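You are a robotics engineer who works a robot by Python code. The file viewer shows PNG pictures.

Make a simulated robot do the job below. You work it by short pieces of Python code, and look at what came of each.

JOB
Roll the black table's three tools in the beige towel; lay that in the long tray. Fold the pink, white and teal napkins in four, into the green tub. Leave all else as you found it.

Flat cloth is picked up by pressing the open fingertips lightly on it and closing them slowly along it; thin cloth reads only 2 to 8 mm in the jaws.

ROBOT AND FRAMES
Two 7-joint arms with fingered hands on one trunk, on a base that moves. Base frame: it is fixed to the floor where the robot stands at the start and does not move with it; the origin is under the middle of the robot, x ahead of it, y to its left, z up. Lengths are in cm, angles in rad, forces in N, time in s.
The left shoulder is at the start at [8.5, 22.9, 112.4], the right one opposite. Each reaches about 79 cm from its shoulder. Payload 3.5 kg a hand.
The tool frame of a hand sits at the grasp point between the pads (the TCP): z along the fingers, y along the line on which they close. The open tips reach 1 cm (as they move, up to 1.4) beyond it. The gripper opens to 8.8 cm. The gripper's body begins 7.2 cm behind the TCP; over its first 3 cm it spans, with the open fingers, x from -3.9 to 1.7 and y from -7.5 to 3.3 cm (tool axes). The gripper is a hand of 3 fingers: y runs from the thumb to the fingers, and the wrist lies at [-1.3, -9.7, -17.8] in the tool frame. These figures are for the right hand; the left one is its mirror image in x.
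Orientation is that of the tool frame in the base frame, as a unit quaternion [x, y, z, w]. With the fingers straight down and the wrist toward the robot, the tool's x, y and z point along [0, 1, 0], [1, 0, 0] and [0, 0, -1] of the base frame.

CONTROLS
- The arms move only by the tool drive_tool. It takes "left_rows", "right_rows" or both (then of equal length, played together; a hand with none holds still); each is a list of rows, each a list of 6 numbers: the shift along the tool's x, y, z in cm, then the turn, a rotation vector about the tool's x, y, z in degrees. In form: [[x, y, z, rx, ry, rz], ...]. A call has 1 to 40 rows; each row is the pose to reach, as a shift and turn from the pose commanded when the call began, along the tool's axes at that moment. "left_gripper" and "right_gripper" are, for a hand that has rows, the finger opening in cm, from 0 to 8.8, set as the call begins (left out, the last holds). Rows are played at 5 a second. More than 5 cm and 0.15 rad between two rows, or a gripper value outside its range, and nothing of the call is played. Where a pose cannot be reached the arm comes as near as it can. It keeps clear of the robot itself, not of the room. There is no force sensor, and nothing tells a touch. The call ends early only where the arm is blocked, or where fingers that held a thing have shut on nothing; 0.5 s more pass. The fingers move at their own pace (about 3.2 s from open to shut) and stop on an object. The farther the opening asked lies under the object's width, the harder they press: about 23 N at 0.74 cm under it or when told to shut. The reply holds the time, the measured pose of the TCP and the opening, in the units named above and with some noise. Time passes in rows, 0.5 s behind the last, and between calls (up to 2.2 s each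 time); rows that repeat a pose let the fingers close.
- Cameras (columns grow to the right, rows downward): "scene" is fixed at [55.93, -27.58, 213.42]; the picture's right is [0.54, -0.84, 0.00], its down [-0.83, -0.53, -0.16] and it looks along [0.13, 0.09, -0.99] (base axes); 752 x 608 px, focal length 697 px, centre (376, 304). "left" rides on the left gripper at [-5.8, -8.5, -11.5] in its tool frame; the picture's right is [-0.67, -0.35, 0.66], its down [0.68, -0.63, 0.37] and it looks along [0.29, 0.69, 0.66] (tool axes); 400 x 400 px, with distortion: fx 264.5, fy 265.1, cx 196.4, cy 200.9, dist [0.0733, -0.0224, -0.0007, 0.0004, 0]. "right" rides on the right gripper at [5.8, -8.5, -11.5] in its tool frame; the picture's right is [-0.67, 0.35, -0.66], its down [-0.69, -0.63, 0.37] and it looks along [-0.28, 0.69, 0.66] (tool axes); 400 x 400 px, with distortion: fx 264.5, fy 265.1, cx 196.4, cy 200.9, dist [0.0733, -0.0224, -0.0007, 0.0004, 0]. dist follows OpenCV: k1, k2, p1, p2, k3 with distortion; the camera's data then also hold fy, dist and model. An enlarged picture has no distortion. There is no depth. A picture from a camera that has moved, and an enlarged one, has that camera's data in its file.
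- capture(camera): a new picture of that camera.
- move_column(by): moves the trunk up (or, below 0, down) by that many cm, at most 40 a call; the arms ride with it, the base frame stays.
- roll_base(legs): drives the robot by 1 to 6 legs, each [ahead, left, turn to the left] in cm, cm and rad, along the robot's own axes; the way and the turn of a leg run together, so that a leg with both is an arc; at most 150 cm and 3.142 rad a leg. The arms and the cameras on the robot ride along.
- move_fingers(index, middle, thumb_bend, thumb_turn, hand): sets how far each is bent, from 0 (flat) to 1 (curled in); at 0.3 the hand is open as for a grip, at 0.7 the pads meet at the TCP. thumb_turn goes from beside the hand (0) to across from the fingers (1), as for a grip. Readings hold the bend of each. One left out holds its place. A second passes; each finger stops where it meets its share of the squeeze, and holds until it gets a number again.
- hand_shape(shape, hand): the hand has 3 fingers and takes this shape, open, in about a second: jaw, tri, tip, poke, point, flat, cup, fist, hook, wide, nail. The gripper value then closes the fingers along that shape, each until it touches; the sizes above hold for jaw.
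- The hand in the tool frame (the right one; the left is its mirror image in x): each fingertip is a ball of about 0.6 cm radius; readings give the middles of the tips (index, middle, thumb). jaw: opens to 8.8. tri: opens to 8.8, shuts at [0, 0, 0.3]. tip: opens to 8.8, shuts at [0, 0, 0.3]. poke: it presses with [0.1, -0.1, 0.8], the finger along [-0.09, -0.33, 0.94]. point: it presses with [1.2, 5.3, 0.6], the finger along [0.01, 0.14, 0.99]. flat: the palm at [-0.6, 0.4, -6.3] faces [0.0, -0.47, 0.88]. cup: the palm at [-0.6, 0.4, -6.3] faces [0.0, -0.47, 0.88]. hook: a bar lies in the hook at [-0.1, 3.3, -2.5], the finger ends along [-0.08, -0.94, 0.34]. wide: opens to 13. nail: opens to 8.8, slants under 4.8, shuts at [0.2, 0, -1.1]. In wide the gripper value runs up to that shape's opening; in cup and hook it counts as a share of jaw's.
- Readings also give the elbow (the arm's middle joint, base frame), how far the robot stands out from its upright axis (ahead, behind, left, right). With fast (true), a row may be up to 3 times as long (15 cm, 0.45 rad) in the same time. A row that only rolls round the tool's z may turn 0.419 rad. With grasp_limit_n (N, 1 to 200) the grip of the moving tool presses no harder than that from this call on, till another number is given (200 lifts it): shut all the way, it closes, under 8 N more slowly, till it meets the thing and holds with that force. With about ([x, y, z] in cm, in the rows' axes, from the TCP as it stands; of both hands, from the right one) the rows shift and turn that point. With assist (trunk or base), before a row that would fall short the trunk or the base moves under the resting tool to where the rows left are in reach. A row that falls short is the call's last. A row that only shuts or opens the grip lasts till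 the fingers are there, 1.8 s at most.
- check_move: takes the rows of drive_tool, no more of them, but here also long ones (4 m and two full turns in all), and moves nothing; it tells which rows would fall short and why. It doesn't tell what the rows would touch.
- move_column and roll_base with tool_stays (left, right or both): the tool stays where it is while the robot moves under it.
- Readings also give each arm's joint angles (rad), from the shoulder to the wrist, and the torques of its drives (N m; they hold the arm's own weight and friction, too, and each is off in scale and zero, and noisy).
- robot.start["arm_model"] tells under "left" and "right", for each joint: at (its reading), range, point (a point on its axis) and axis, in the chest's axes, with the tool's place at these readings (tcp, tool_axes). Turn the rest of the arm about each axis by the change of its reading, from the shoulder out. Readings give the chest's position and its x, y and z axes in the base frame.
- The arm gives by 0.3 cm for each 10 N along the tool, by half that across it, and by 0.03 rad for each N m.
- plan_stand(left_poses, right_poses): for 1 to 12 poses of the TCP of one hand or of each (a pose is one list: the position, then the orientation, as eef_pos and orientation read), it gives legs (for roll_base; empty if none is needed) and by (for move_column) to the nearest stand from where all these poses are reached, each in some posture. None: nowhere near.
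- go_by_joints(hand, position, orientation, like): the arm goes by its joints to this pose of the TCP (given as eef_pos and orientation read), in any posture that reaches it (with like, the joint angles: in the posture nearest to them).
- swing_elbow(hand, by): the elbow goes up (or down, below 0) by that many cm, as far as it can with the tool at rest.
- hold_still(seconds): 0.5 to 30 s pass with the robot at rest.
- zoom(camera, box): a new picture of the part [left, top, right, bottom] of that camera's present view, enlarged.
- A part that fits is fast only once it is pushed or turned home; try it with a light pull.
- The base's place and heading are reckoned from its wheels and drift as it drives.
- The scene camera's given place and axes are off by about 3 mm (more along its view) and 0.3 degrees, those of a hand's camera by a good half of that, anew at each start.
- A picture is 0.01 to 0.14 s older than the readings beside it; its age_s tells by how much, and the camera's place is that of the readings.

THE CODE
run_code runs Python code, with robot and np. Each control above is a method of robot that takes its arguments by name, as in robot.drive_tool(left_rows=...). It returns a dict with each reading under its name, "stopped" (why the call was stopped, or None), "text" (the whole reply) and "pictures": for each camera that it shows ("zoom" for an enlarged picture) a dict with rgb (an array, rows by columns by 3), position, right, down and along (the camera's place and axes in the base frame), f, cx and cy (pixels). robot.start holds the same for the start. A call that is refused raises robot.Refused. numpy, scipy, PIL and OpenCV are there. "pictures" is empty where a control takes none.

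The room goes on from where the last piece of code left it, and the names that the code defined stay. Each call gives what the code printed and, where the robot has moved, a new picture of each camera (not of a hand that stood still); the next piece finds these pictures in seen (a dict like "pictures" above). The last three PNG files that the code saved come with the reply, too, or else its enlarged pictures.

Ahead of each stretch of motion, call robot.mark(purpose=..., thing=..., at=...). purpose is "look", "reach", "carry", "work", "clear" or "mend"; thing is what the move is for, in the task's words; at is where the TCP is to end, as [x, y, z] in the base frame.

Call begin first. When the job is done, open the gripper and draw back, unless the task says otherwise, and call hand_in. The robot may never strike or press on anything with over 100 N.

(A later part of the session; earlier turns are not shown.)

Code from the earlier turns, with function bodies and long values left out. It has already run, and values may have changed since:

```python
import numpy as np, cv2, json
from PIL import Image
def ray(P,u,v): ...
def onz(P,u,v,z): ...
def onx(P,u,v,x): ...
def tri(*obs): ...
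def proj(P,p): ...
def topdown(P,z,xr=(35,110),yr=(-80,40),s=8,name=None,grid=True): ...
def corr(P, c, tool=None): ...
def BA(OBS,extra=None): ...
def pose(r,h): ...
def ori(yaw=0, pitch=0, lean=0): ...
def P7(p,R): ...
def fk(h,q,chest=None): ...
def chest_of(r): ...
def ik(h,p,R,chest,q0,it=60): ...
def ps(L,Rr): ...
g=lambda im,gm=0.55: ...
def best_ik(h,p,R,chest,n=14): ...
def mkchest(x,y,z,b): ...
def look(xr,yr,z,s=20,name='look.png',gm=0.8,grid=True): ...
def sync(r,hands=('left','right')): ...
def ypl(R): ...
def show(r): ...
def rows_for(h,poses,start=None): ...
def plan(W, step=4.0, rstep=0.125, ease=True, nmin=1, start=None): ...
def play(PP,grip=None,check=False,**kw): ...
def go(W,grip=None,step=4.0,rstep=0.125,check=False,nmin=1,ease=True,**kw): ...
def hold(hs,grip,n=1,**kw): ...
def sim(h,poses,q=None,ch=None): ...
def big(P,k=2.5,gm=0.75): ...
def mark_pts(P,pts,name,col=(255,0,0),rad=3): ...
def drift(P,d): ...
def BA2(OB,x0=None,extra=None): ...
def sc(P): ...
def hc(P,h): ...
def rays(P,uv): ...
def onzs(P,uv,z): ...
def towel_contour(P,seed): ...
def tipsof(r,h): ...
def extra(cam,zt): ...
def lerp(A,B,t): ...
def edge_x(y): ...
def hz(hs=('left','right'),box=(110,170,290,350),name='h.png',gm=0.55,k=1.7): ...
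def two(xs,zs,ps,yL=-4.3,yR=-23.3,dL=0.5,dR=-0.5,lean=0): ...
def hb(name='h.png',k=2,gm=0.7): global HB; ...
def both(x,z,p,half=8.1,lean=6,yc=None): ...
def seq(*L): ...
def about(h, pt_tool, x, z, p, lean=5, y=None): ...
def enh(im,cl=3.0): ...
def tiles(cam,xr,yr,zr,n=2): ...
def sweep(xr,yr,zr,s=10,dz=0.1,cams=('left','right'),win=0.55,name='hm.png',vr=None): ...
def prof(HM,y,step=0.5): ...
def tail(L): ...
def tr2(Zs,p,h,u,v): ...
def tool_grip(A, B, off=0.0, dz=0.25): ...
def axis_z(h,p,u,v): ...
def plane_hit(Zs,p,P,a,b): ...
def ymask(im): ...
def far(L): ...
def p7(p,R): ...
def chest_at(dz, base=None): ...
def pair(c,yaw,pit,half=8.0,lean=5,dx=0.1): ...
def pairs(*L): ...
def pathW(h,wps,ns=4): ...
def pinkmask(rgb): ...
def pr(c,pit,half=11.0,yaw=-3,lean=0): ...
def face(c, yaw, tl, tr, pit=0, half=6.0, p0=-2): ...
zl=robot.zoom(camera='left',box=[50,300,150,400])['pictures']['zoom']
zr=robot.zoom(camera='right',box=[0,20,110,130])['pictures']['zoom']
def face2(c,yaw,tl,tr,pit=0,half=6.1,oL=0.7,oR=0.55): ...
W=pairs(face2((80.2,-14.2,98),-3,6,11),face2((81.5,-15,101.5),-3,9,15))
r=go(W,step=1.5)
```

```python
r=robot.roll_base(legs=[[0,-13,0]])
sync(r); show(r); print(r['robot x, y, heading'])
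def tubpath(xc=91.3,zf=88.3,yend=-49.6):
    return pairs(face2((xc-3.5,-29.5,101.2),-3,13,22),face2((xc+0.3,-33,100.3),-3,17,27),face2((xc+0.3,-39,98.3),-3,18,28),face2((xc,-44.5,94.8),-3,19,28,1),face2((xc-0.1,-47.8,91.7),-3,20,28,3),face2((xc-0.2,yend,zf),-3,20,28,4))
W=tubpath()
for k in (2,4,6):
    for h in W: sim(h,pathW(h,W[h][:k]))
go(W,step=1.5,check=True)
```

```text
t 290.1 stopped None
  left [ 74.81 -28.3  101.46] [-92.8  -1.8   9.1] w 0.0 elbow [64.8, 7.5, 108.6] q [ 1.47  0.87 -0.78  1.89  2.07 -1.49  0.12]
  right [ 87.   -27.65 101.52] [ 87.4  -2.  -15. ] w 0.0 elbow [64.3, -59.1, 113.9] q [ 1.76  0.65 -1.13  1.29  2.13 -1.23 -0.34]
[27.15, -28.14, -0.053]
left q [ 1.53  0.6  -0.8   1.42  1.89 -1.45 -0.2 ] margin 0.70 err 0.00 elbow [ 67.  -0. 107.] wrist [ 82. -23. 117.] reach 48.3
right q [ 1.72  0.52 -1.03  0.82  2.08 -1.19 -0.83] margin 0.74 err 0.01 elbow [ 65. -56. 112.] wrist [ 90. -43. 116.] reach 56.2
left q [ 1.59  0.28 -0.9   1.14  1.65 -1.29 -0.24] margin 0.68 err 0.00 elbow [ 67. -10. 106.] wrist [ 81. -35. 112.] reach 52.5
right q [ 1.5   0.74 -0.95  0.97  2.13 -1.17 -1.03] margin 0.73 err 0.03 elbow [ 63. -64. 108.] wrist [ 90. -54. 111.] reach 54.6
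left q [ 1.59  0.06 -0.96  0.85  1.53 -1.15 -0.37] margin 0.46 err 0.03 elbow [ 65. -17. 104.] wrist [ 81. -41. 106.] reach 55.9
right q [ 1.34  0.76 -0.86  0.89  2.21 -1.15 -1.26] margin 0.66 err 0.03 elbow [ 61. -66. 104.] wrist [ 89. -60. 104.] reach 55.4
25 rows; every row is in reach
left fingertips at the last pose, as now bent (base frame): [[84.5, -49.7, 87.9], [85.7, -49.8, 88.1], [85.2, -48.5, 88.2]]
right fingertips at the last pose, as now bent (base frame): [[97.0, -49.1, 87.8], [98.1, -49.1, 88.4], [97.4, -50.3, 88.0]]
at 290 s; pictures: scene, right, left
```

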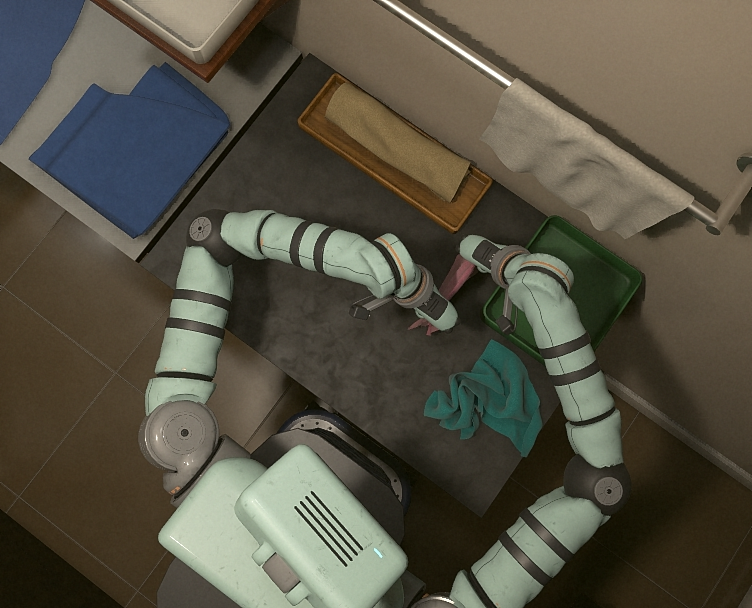

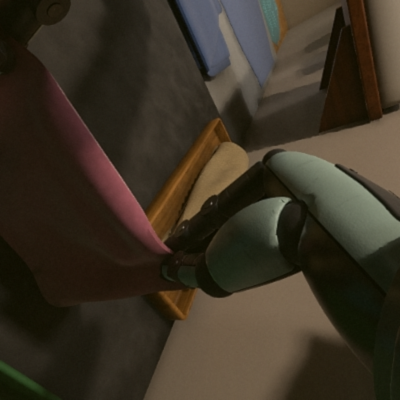

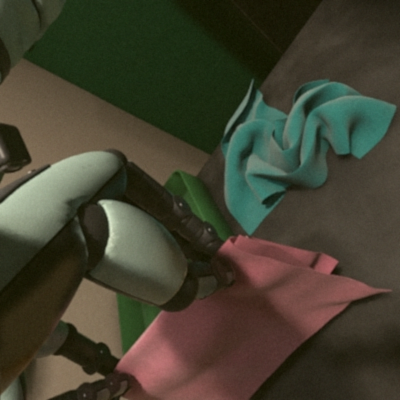

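```python
HB_=hb()
print(onz(HB['left'],502,468,85.95))
def tubpath(xc=91.7,zf=88.3,yend=-49.6):
    return pairs(face2((xc-3.5,-29.5,101.0),-3,13,22),face2((xc+0.3,-33,100.2),-3,16,27),face2((xc+0.3,-39,98.3),-3,17,27),face2((xc,-44.5,94.8),-3,18,26,1),face2((xc-0.1,-47.8,91.7),-3,18,26,3),face2((xc-0.2,yend,zf),-3,18,26,4))
W=tubpath()
r=go({h:W[h][:4] for h in W},step=1.5)
show(r)
Zs,im=look((74,108),(-60,-26),90,24,'a.png',gm=0.65)
hb()
```

```text
[ 78.802 -38.59   85.95 ]
t 296.6 stopped None
  left [ 85.58 -44.66  94.78] [-93.1  -1.1  18. ] w 0.0 elbow [66.9, -10.2, 106.1] q [ 1.59  0.28 -0.9   1.13  1.67 -1.29 -0.25]
  right [ 97.86 -43.99  94.78] [ 87.2  -2.9 -26.5] w 0.0 elbow [63.0, -63.1, 107.9] q [ 1.52  0.72 -0.93  0.92  2.14 -1.22 -1.01]
at 297 s; pictures: scene, right, left, a.png, h.png
```

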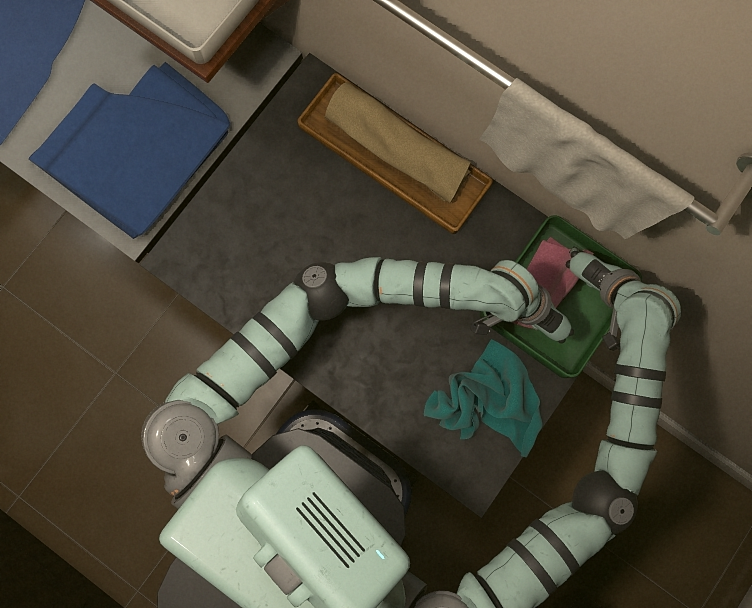

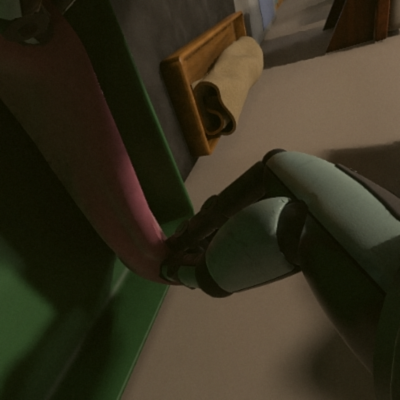

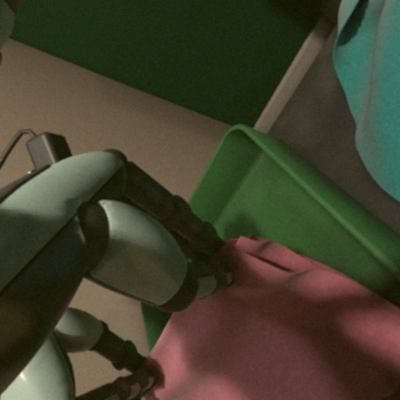

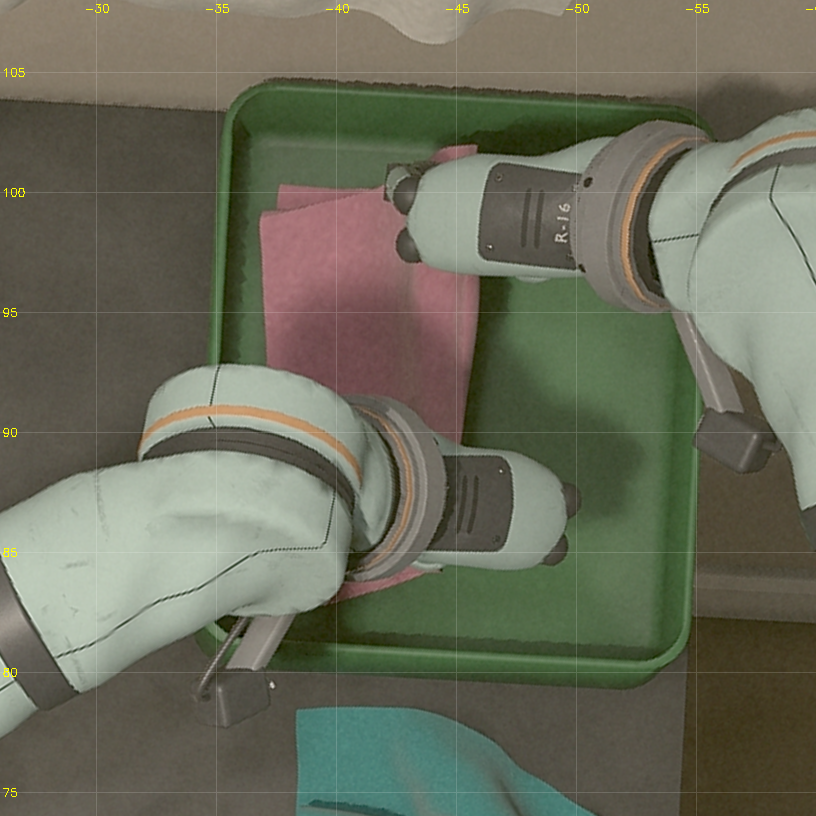

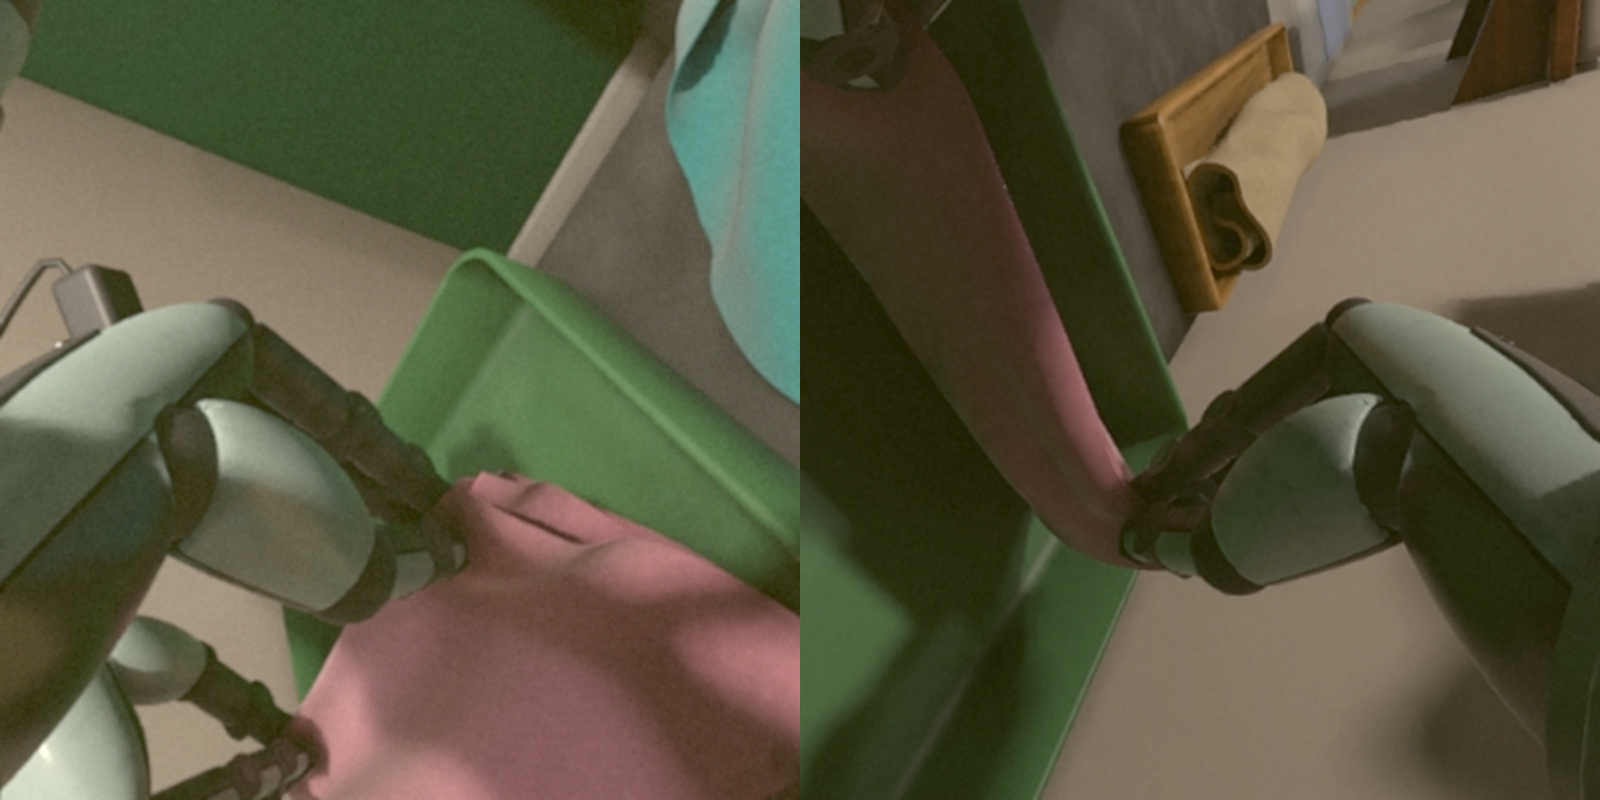

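```python
zr=robot.zoom(camera='right',box=[180,62,256,138])['pictures']['zoom']
im=cv2.resize(g(zr['rgb'],0.42),(900,900),interpolation=cv2.INTER_CUBIC)
Image.fromarray(np.rot90(im,1).copy()).save('z2.png')
ZROLL=hc(zr,'right')
```

```text
at 297 s; pictures: z2.png
```

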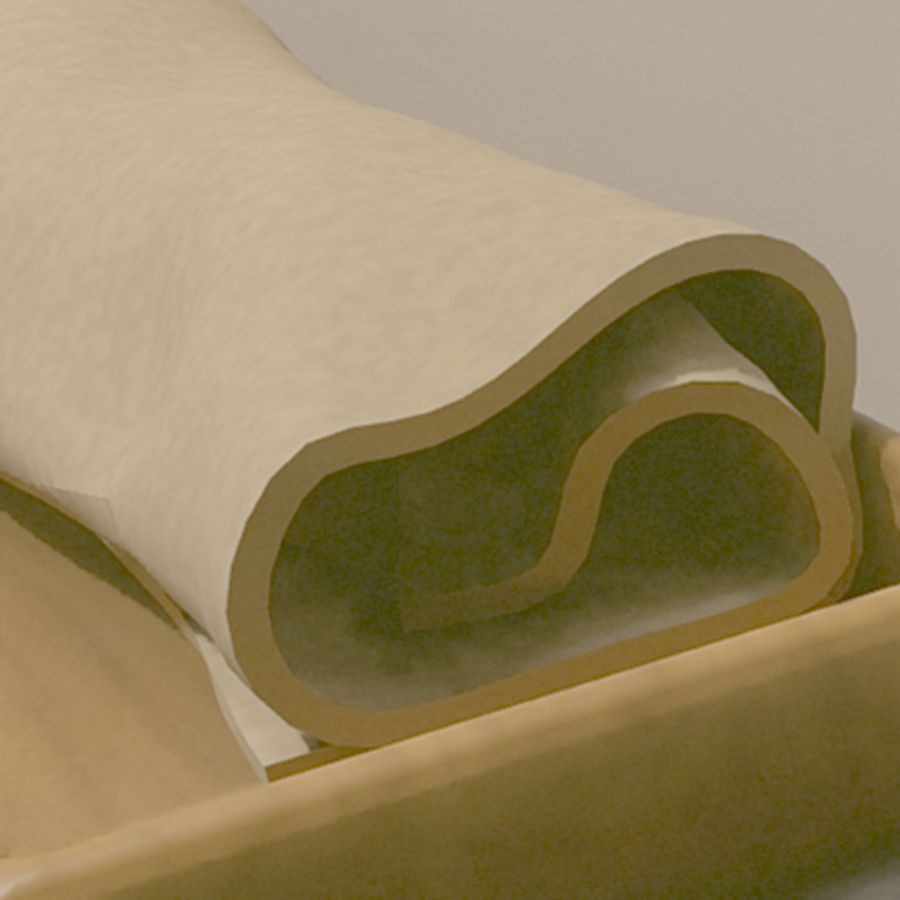

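```python
W=pairs(face2((91.7,-47.6,91.8),-3,18,26,3),face2((91.6,-49.2,89.3),-3,18,26,5),face2((91.6,-49.7,88.0),-3,18,26,6))
r=go(W,step=1.0)
show(r)
Zs,im=look((74,108),(-60,-26),87,24,'a.png',gm=0.65)
hb()
```

```text
t 299.2 stopped None
  left [ 85.45 -49.92  88.02] [-93.1   3.9  17.7] w 0.0 elbow [64.4, -17.8, 105.2] q [ 1.63  0.02 -0.95  0.75  1.59 -1.19 -0.4 ]
  right [ 97.76 -49.25  88.11] [ 87.2  -7.6 -26.2] w 0.0 elbow [61.6, -64.6, 103.6] q [ 1.35  0.71 -0.8   0.81  2.22 -1.22 -1.27]
at 299 s; pictures: scene, right, left, a.png, h.png
```

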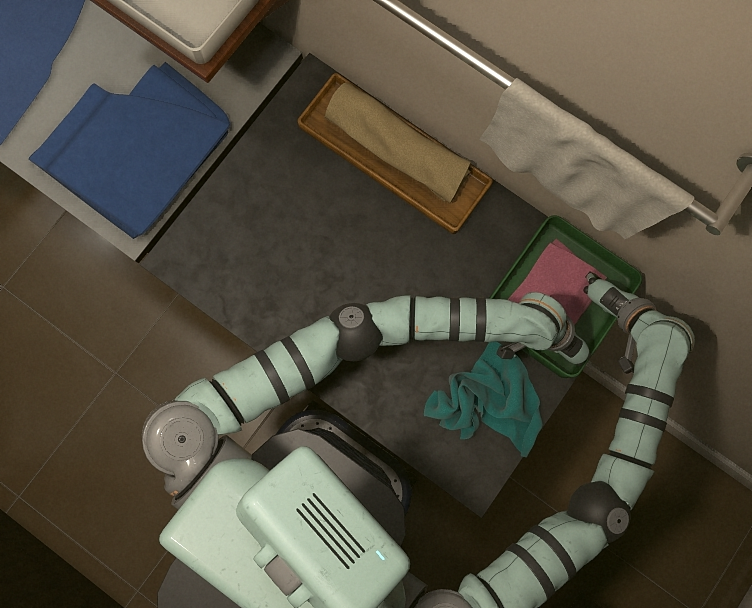

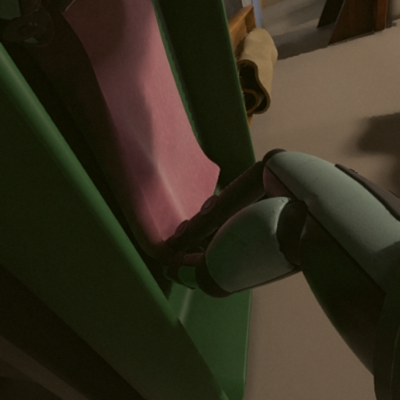

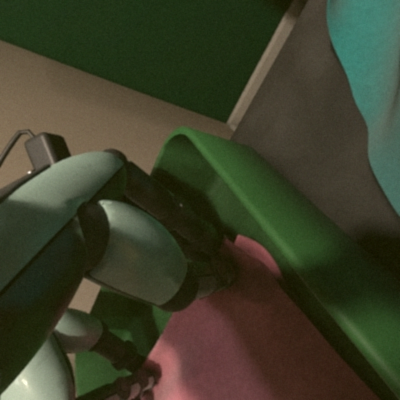

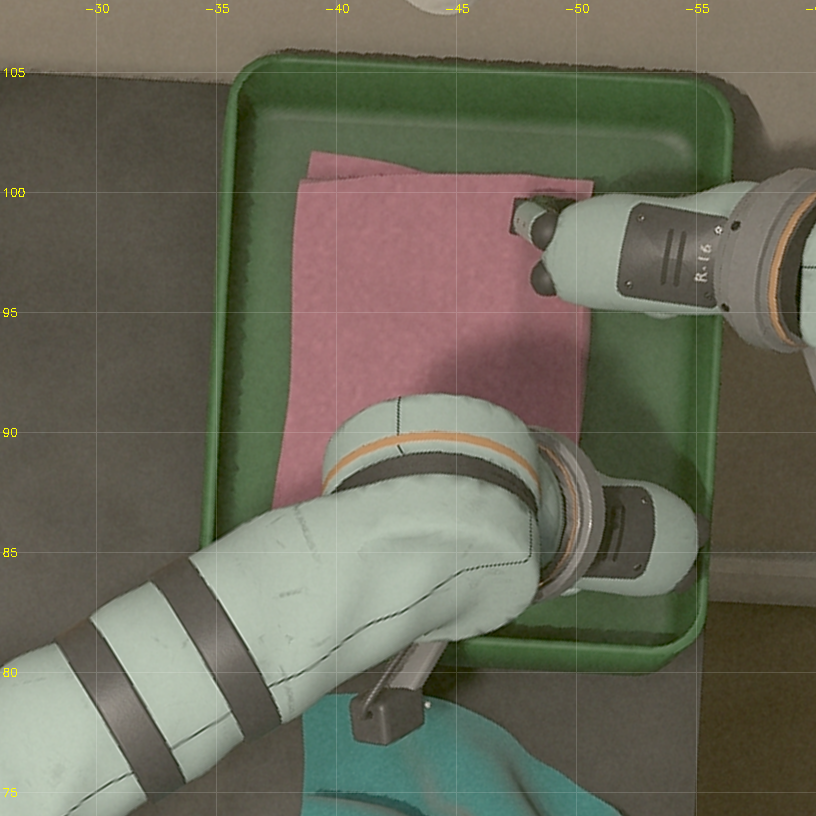

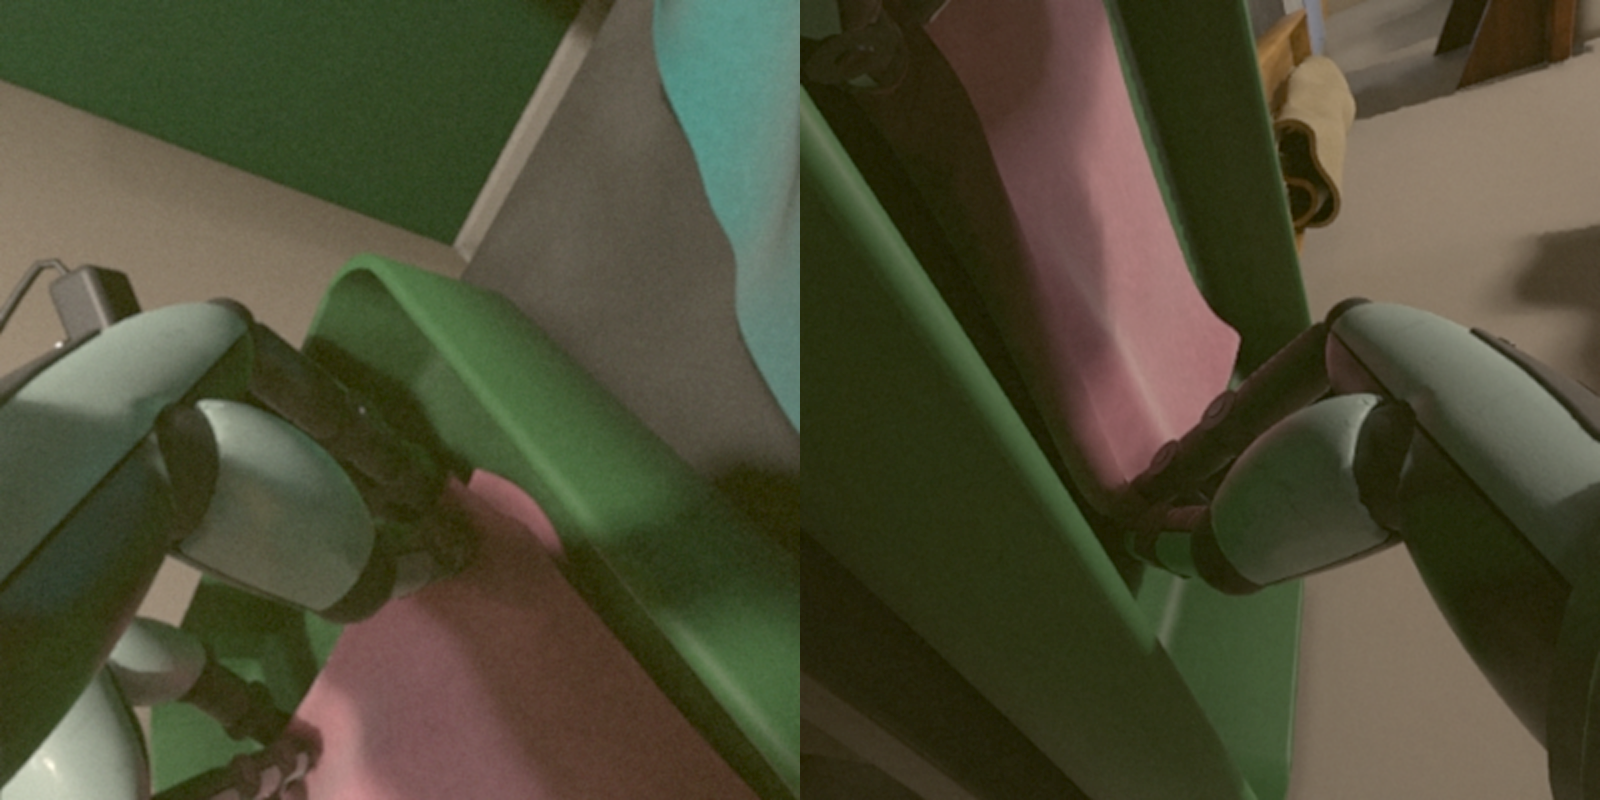

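```python
robot.mark(purpose='clear',thing='pink napkin in the green tub',at=[89,-45,97])
W=pairs(face2((91.6,-49.8,88.3),-3,18,26,6),face2((91.6,-49.8,88.9),-3,18,26,6))
r=go(W,grip={'left':2.4,'right':2.4},step=0.2)
W={'left':[((85.4,-49.6,92.5),ori(-93,2,17)),((84.5,-42,98),ori(-70,-12,12))],'right':[((97.3,-49.2,92.5),ori(87,-7,-26)),((93,-48,98),ori(60,-16,-20))]}
r=go(W,grip={'left':4,'right':4},step=2.2)
show(r)
Zs,im=look((74,108),(-60,-26),87,24,'a.png',gm=0.65)
hb()
```

```text
t 302.8 stopped None
  left [ 84.41 -41.87  98.02] [-69.8 -12.1  11.9] w 3.89 elbow [67.29, -4.4, 105.7] q [ 1.53  0.47 -0.91  1.5   1.4  -1.22  0.41]
  right [ 93.   -47.79  97.98] [ 60.1 -16.1 -20.1] w 3.84 elbow [57.0, -72.8, 110.0] q [ 1.44  1.1  -1.04  1.52  1.81 -0.77 -0.28]
at 303 s; pictures: scene, right, left, a.png, h.png
```

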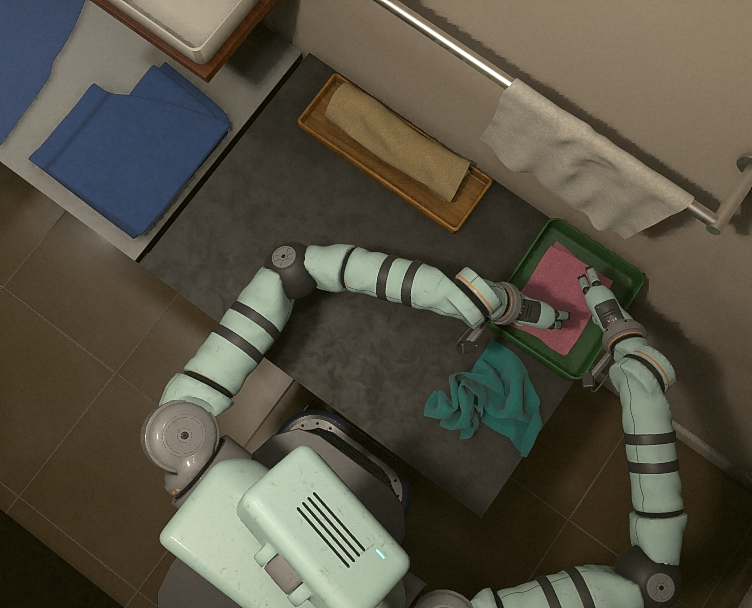

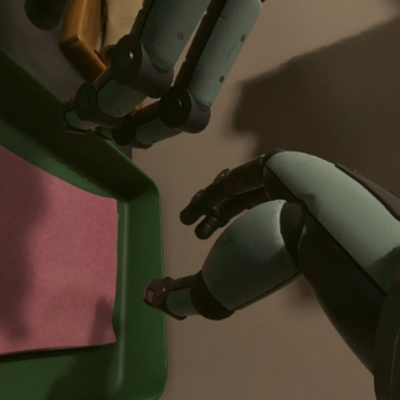

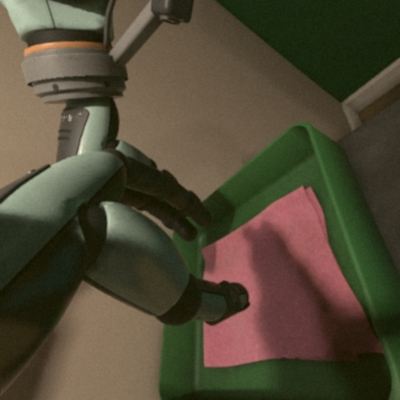

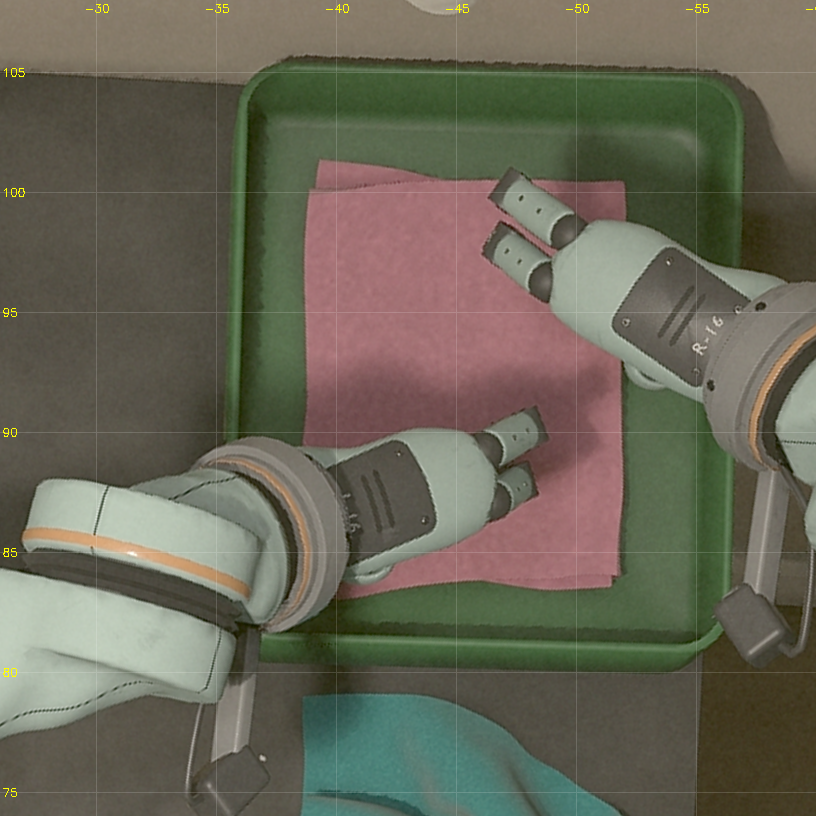

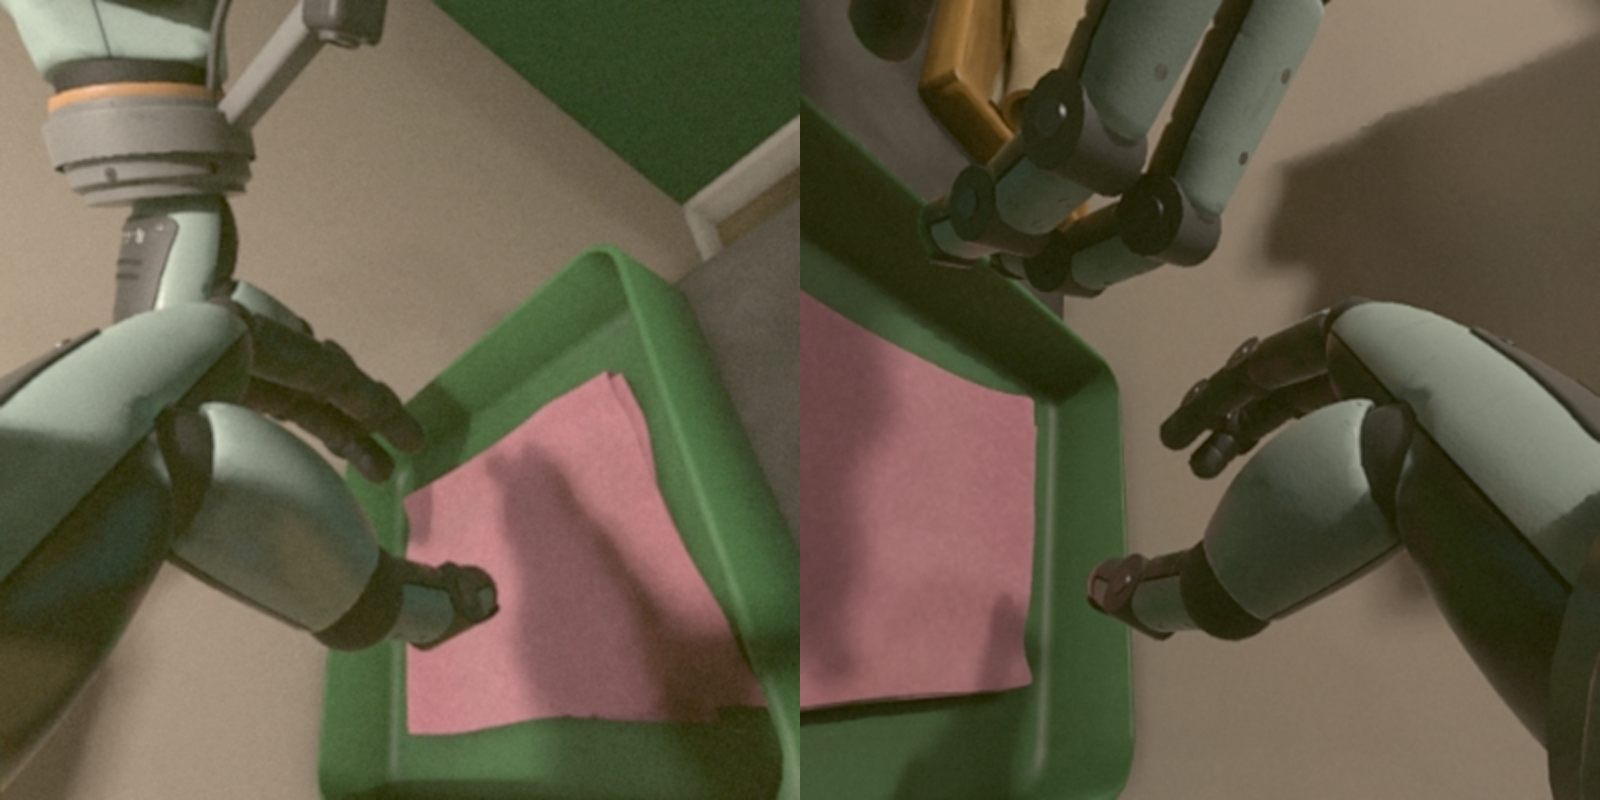

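```python
robot.mark(purpose='reach',thing='white napkin, lower front corners',at=[96,-32,120.5])
WL=[((86,-30,105),ori(-32,-38,5)),((89,-21.8,114.5),ori(-3,-82,0))]
WR=[((88.5,-45.5,105),ori(26,-38,-8)),((87.3,-43.2,115),ori(-3,-82,0))]
sim('left',pathW('left',WL)); sim('right',pathW('right',WR))
r=go({'left':WL,'right':WR})
show(r)
hb()
Zp=sc(robot.zoom(camera='scene',box=[470,60,720,262])['pictures']['zoom']); Image.fromarray(enh(g(Zp['rgb'],0.8),2)).save('z1.png')
```

```text
left q [ 1.07  0.64 -0.68  2.02 -0.38 -1.33  1.64] margin 0.41 err 0.01 elbow [62.  5. 96.] wrist [ 70. -20. 107.] reach 36.1
right q [ 1.08  0.75 -0.69  2.08 -0.31 -1.37  1.7 ] margin 0.38 err 0.03 elbow [ 57. -68.  97.] wrist [ 68. -43. 108.] reach 34.8
t 307.1 stopped None
  left [ 88.99 -21.61 114.5 ] [ -4.3 -82.    1.4] w 3.89 elbow [61.5, 5.2, 95.1] q [ 1.05  0.63 -0.65  2.04 -0.38 -1.32  1.6 ]
  right [ 87.32 -43.02 115.01] [ -1.4 -82.   -1.4] w 3.84 elbow [57.3, -67.4, 96.7] q [ 1.06  0.73 -0.67  2.08 -0.32 -1.35  1.66]
at 307 s; pictures: scene, right, left, h.png, z1.png
```

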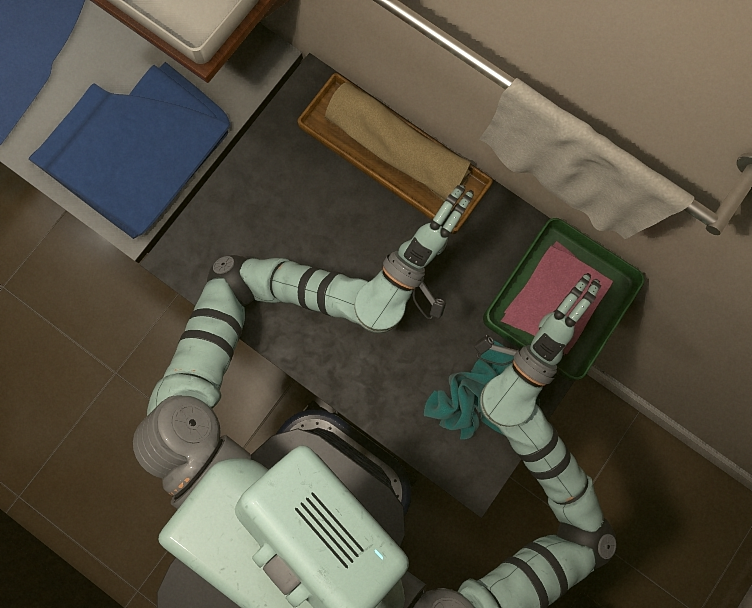

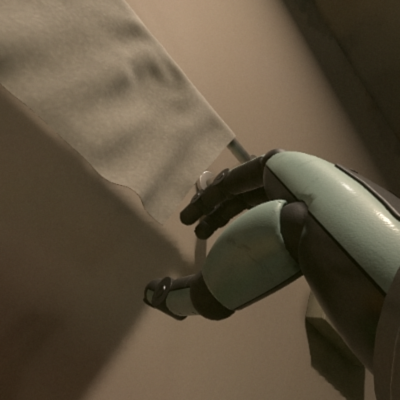

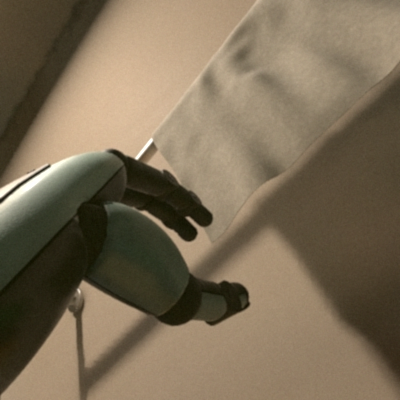

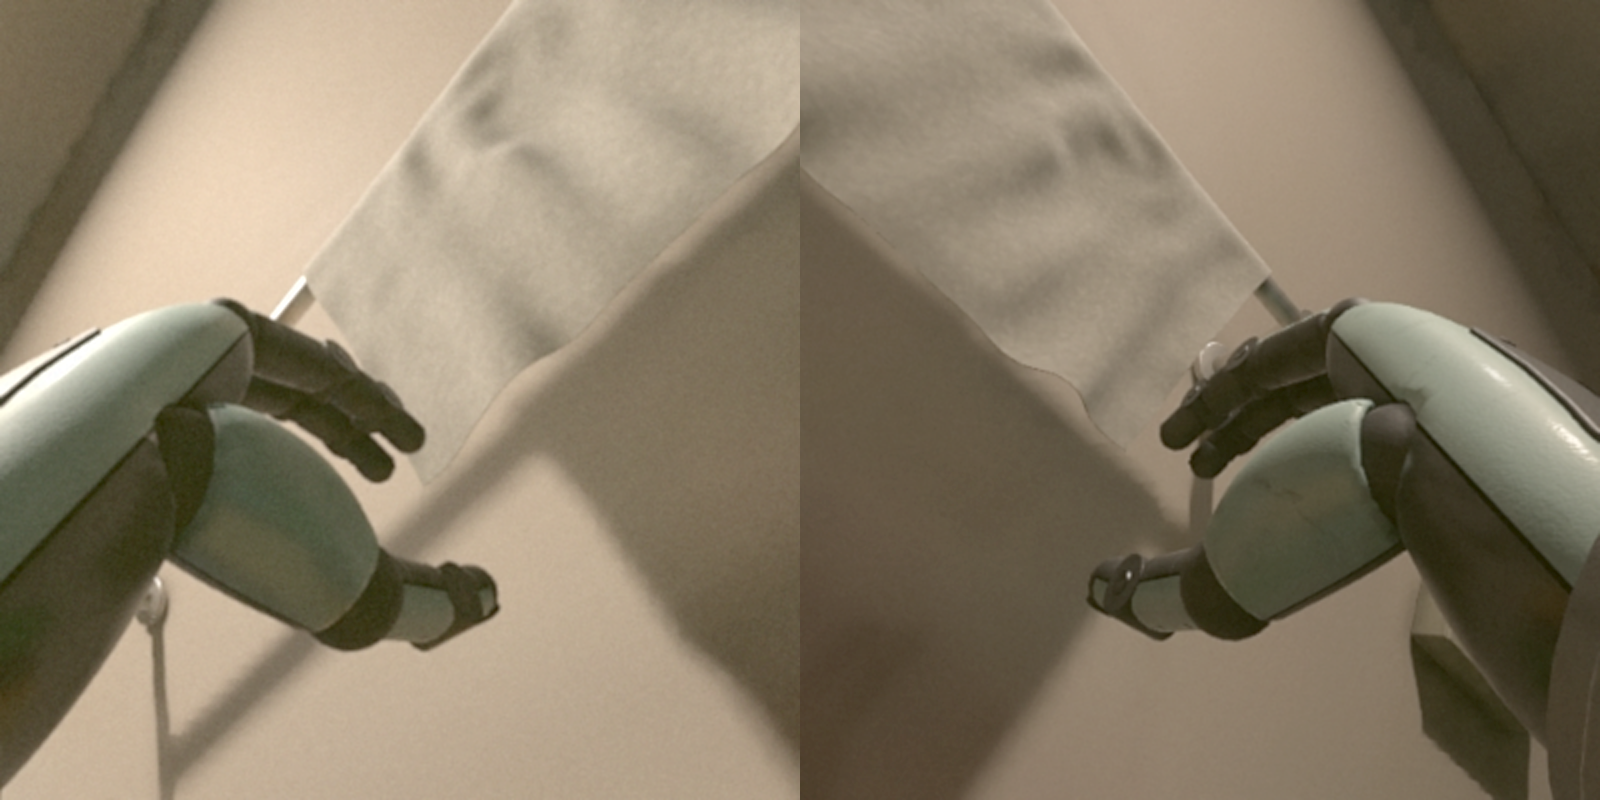

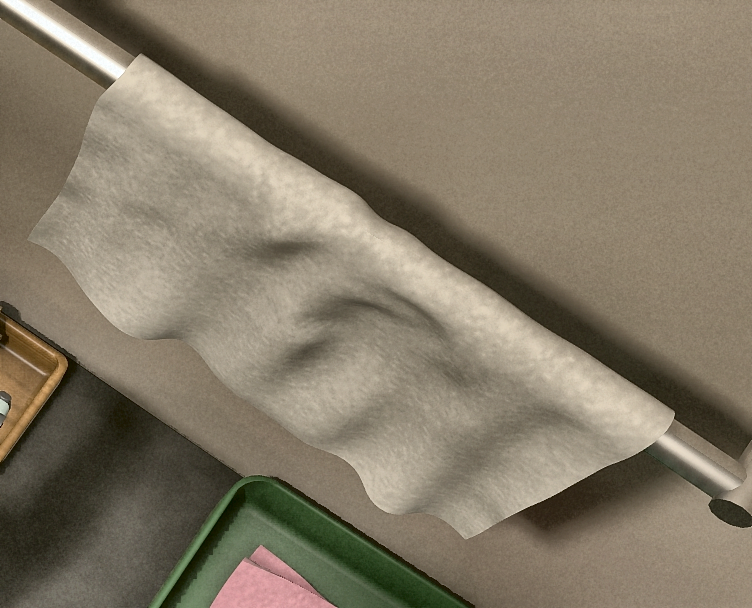

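```python
cL=tri((Zp,29,238),(HB['left'],425,487)); print('left corner',cL)
cR=tri((Zp,467,539),(HB['right'],329,451)); print('right corner',cR)
zL=cL[0][2]; zR=cR[0][2]; prev=None; tot=0
for u,v in [(29,238),(52,251),(75,283),(105,317),(140,338),(180,339),(205,360),(240,393),(290,431),(340,456),(358,475),(375,502),(398,514),(425,513),(448,523),(467,539)]:
    p=onz(Zp,u,v,zL+(zR-zL)*(u-29)/438)
    if prev is not None: tot+=np.linalg.norm(p-prev)
    prev=p
    print(np.round(p,1),round(tot,1), np.round(proj(HB['left'],p)[0]) if p[1]>-32 else np.round(proj(HB['right'],p)[0]))
zl=robot.zoom(camera='left',box=[170,160,290,280])['pictures']['zoom']; zr=robot.zoom(camera='right',box=[100,150,220,270])['pictures']['zoom']
Image.fromarray(np.hstack([enh(cv2.resize(g(z['rgb'],0.8),(640,640)),3) for z in (zl,zr)])).save('z2.png')
```

```text
left corner (array([ 96.71, -19.3 , 119.04]), [0.12, 0.12])
right corner (array([ 95.02, -44.13, 119.72]), [0.02, 0.02])
[ 96.7 -19.4 119. ] 0 [429. 484.]
[ 96.8 -20.7 119.1] 1.3 [450. 465.]
[ 96.  -22.4 119.1] 3.2 [470. 434.]
[ 95.3 -24.5 119.2] 5.4 [499. 395.]
[ 95.3 -26.4 119.2] 7.3 [535. 361.]
[ 96.3 -28.  119.3] 9.1 [573. 341.]
[ 96.  -29.5 119.3] 10.7 [602. 310.]
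[ 95.5 -31.7 119.4] 12.9 [645. 260.]
[ 95.1 -34.6 119.4] 15.9 [157. 293.]
[ 95.3 -37.2 119.5] 18.4 [207. 342.]
[ 95.  -38.4 119.6] 19.7 [232. 360.]
[ 94.3 -39.7 119.6] 21.1 [263. 378.]
[ 94.4 -40.9 119.6] 22.3 [283. 398.]
[ 95.1 -41.9 119.7] 23.6 [292. 418.]
[ 95.2 -43.  119.7] 24.7 [309. 435.]
[ 95.  -44.1 119.7] 25.8 [328. 451.]
at 307 s; pictures: z2.png
```

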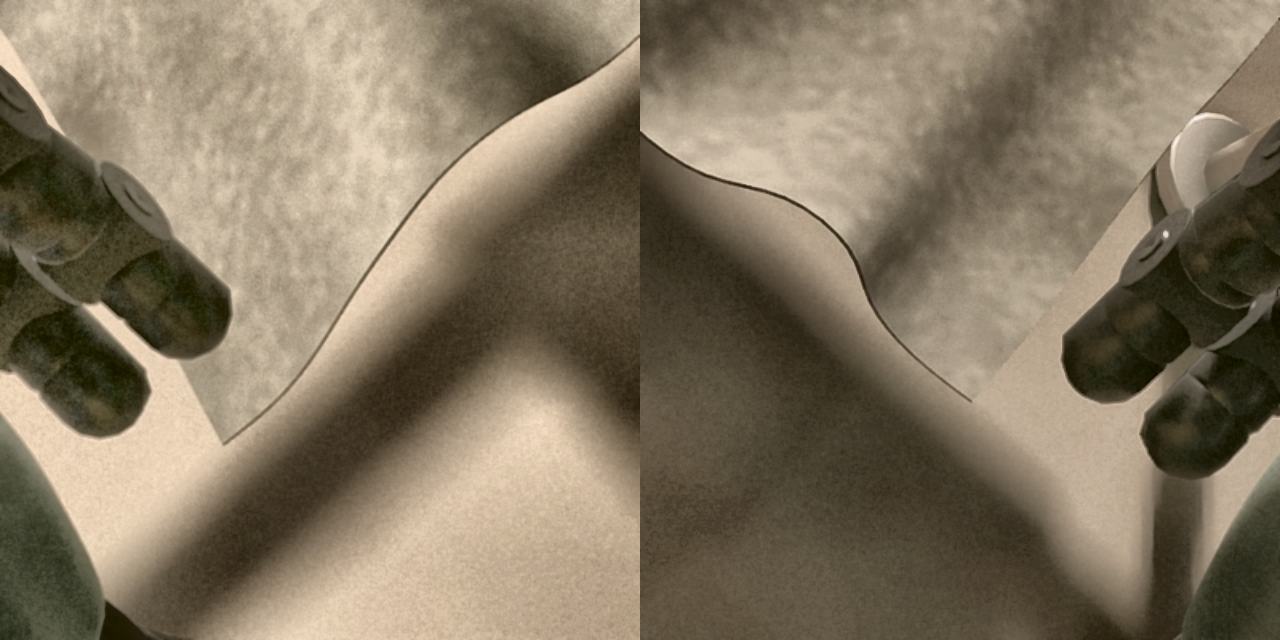

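```python
pit=-115
WL=[((92.3,-21.4,118.3),ori(-3,-104,0)),((95.1,-21.3,119.3),ori(-3,pit,0)),((96.4,-21.3,120.0),ori(-3,pit,0)),((96.45,-21.3,121.2),ori(-3,pit,0))]
WR=[((90.9,-42.6,118.9),ori(-3,-104,0)),((93.7,-42.3,119.9),ori(-3,pit,0)),((95.05,-42.3,120.6),ori(-3,pit,0)),((95.1,-42.3,121.8),ori(-3,pit,0))]
for k in (1,2,4):
    sim('left',pathW('left',WL[:k])); sim('right',pathW('right',WR[:k]))
```

```text
left q [ 1.13  0.62 -0.73  1.7  -1.01 -1.17  2.08] margin 0.56 err 0.01 elbow [63.  4. 97.] wrist [ 77. -19. 105.] reach 43.1
right q [ 1.14  0.67 -0.75  1.73 -0.95 -1.2   2.1 ] margin 0.51 err 0.01 elbow [ 59. -65.  98.] wrist [ 76. -43. 105.] reach 42.5
left q [ 1.22  0.56 -0.77  1.4  -1.3  -1.25  2.45] margin 0.55 err 0.01 elbow [64.  2. 98.] wrist [ 83. -19. 103.] reach 48.6
right q [ 1.23  0.59 -0.8   1.43 -1.24 -1.27  2.45] margin 0.51 err 0.01 elbow [ 61. -62.  99.] wrist [ 82. -43. 104.] reach 48.2
left q [ 1.27  0.56 -0.76  1.34 -1.29 -1.22  2.47] margin 0.51 err 0.01 elbow [ 65.   1. 100.] wrist [ 85. -19. 105.] reach 49.6
right q [ 1.29  0.59 -0.79  1.36 -1.23 -1.24  2.46] margin 0.51 err 0.01 elbow [ 62. -62. 100.] wrist [ 83. -43. 106.] reach 49.3
at 307 s; pictures: none, as the robot has not moved
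```

```python
r=go({'left':WL,'right':WR},grip={'left':4.0,'right':4.0},step=1.2,rstep=0.1)
show(r); print(tipsof(r,'left'),tipsof(r,'right'))
hz(box=(140,190,290,340),gm=0.7)
```

```text
t 309.6 stopped None
  left [ 96.46 -21.13 121.22] [177.3 -65.1 179.7] w 3.89 elbow [64.9, 1.5, 99.5] q [ 1.26  0.57 -0.75  1.37 -1.28 -1.21  2.44]
  right [ 95.17 -42.04 121.81] [ 176.7  -64.7 -179.9] w 3.84 elbow [61.8, -61.7, 100.4] q [ 1.29  0.58 -0.79  1.38 -1.23 -1.25  2.44]
[[ 95.6   -21.502 123.718]
 [ 95.646 -20.142 123.654]
 [ 97.783 -21.214 118.98 ]] [[ 94.406 -41.484 124.221]
 [ 94.342 -42.883 124.307]
 [ 96.52  -42.058 119.583]]
at 310 s; pictures: scene, right, left, h.png
```

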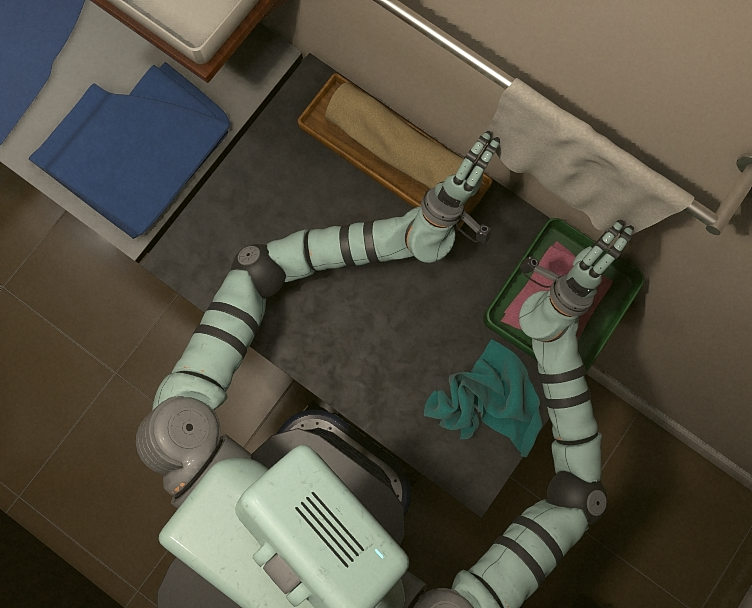

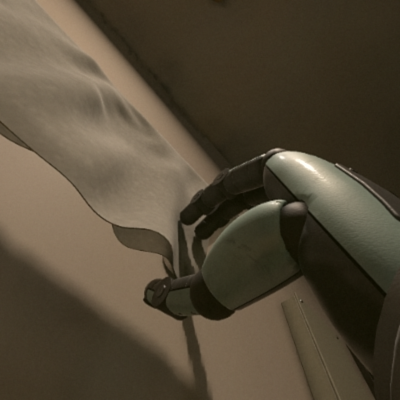

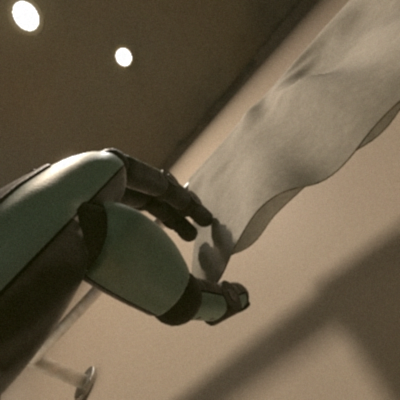

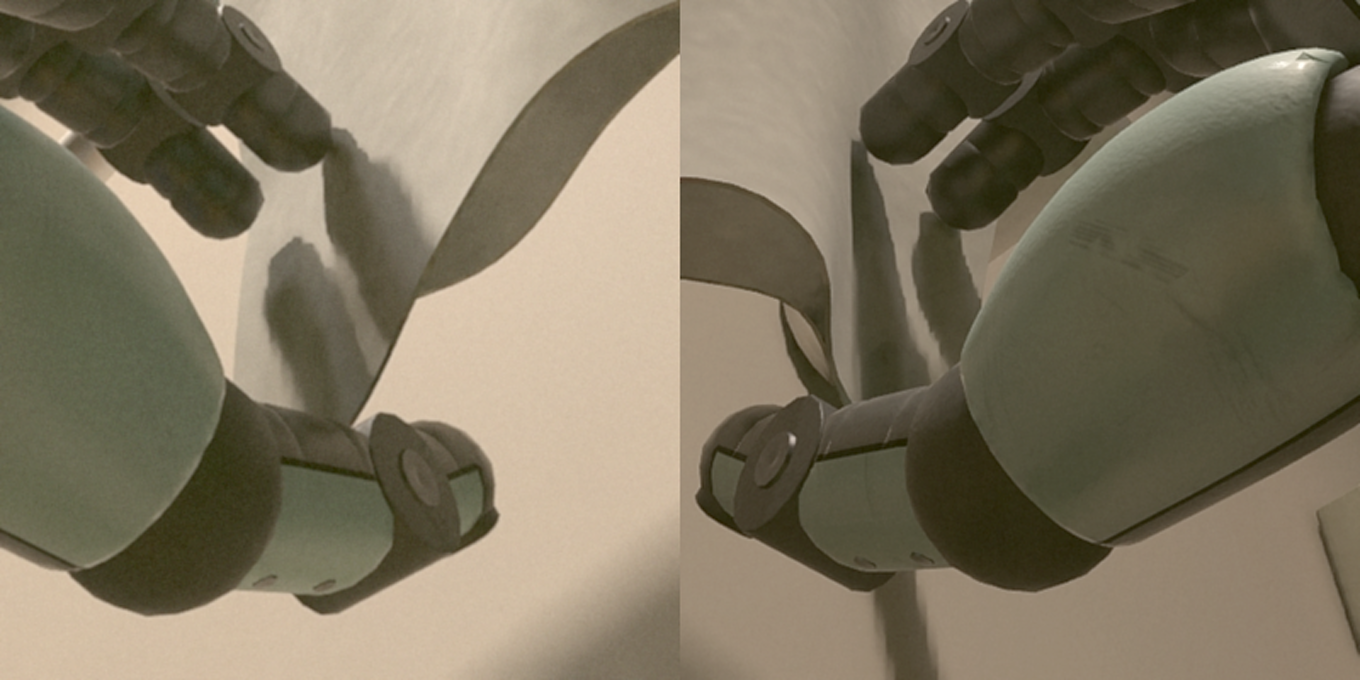

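```python
r=hold(['left','right'],{'left':0,'right':0},n=1,grasp_limit_n=12)
show(r)
hz(box=(140,200,270,320),gm=0.7)
```

```text
t 312.3 stopped None
  left [ 96.45 -21.13 121.2 ] [177.4 -65.2 179.8] w 0.0 elbow [64.8, 1.5, 99.5] q [ 1.26  0.57 -0.75  1.37 -1.28 -1.21  2.44]
  right [ 95.16 -42.04 121.78] [ 176.9  -64.8 -179.9] w 0.0 elbow [61.8, -61.7, 100.4] q [ 1.29  0.58 -0.79  1.38 -1.23 -1.25  2.44]
at 313 s; pictures: scene, right, left, h.png
```

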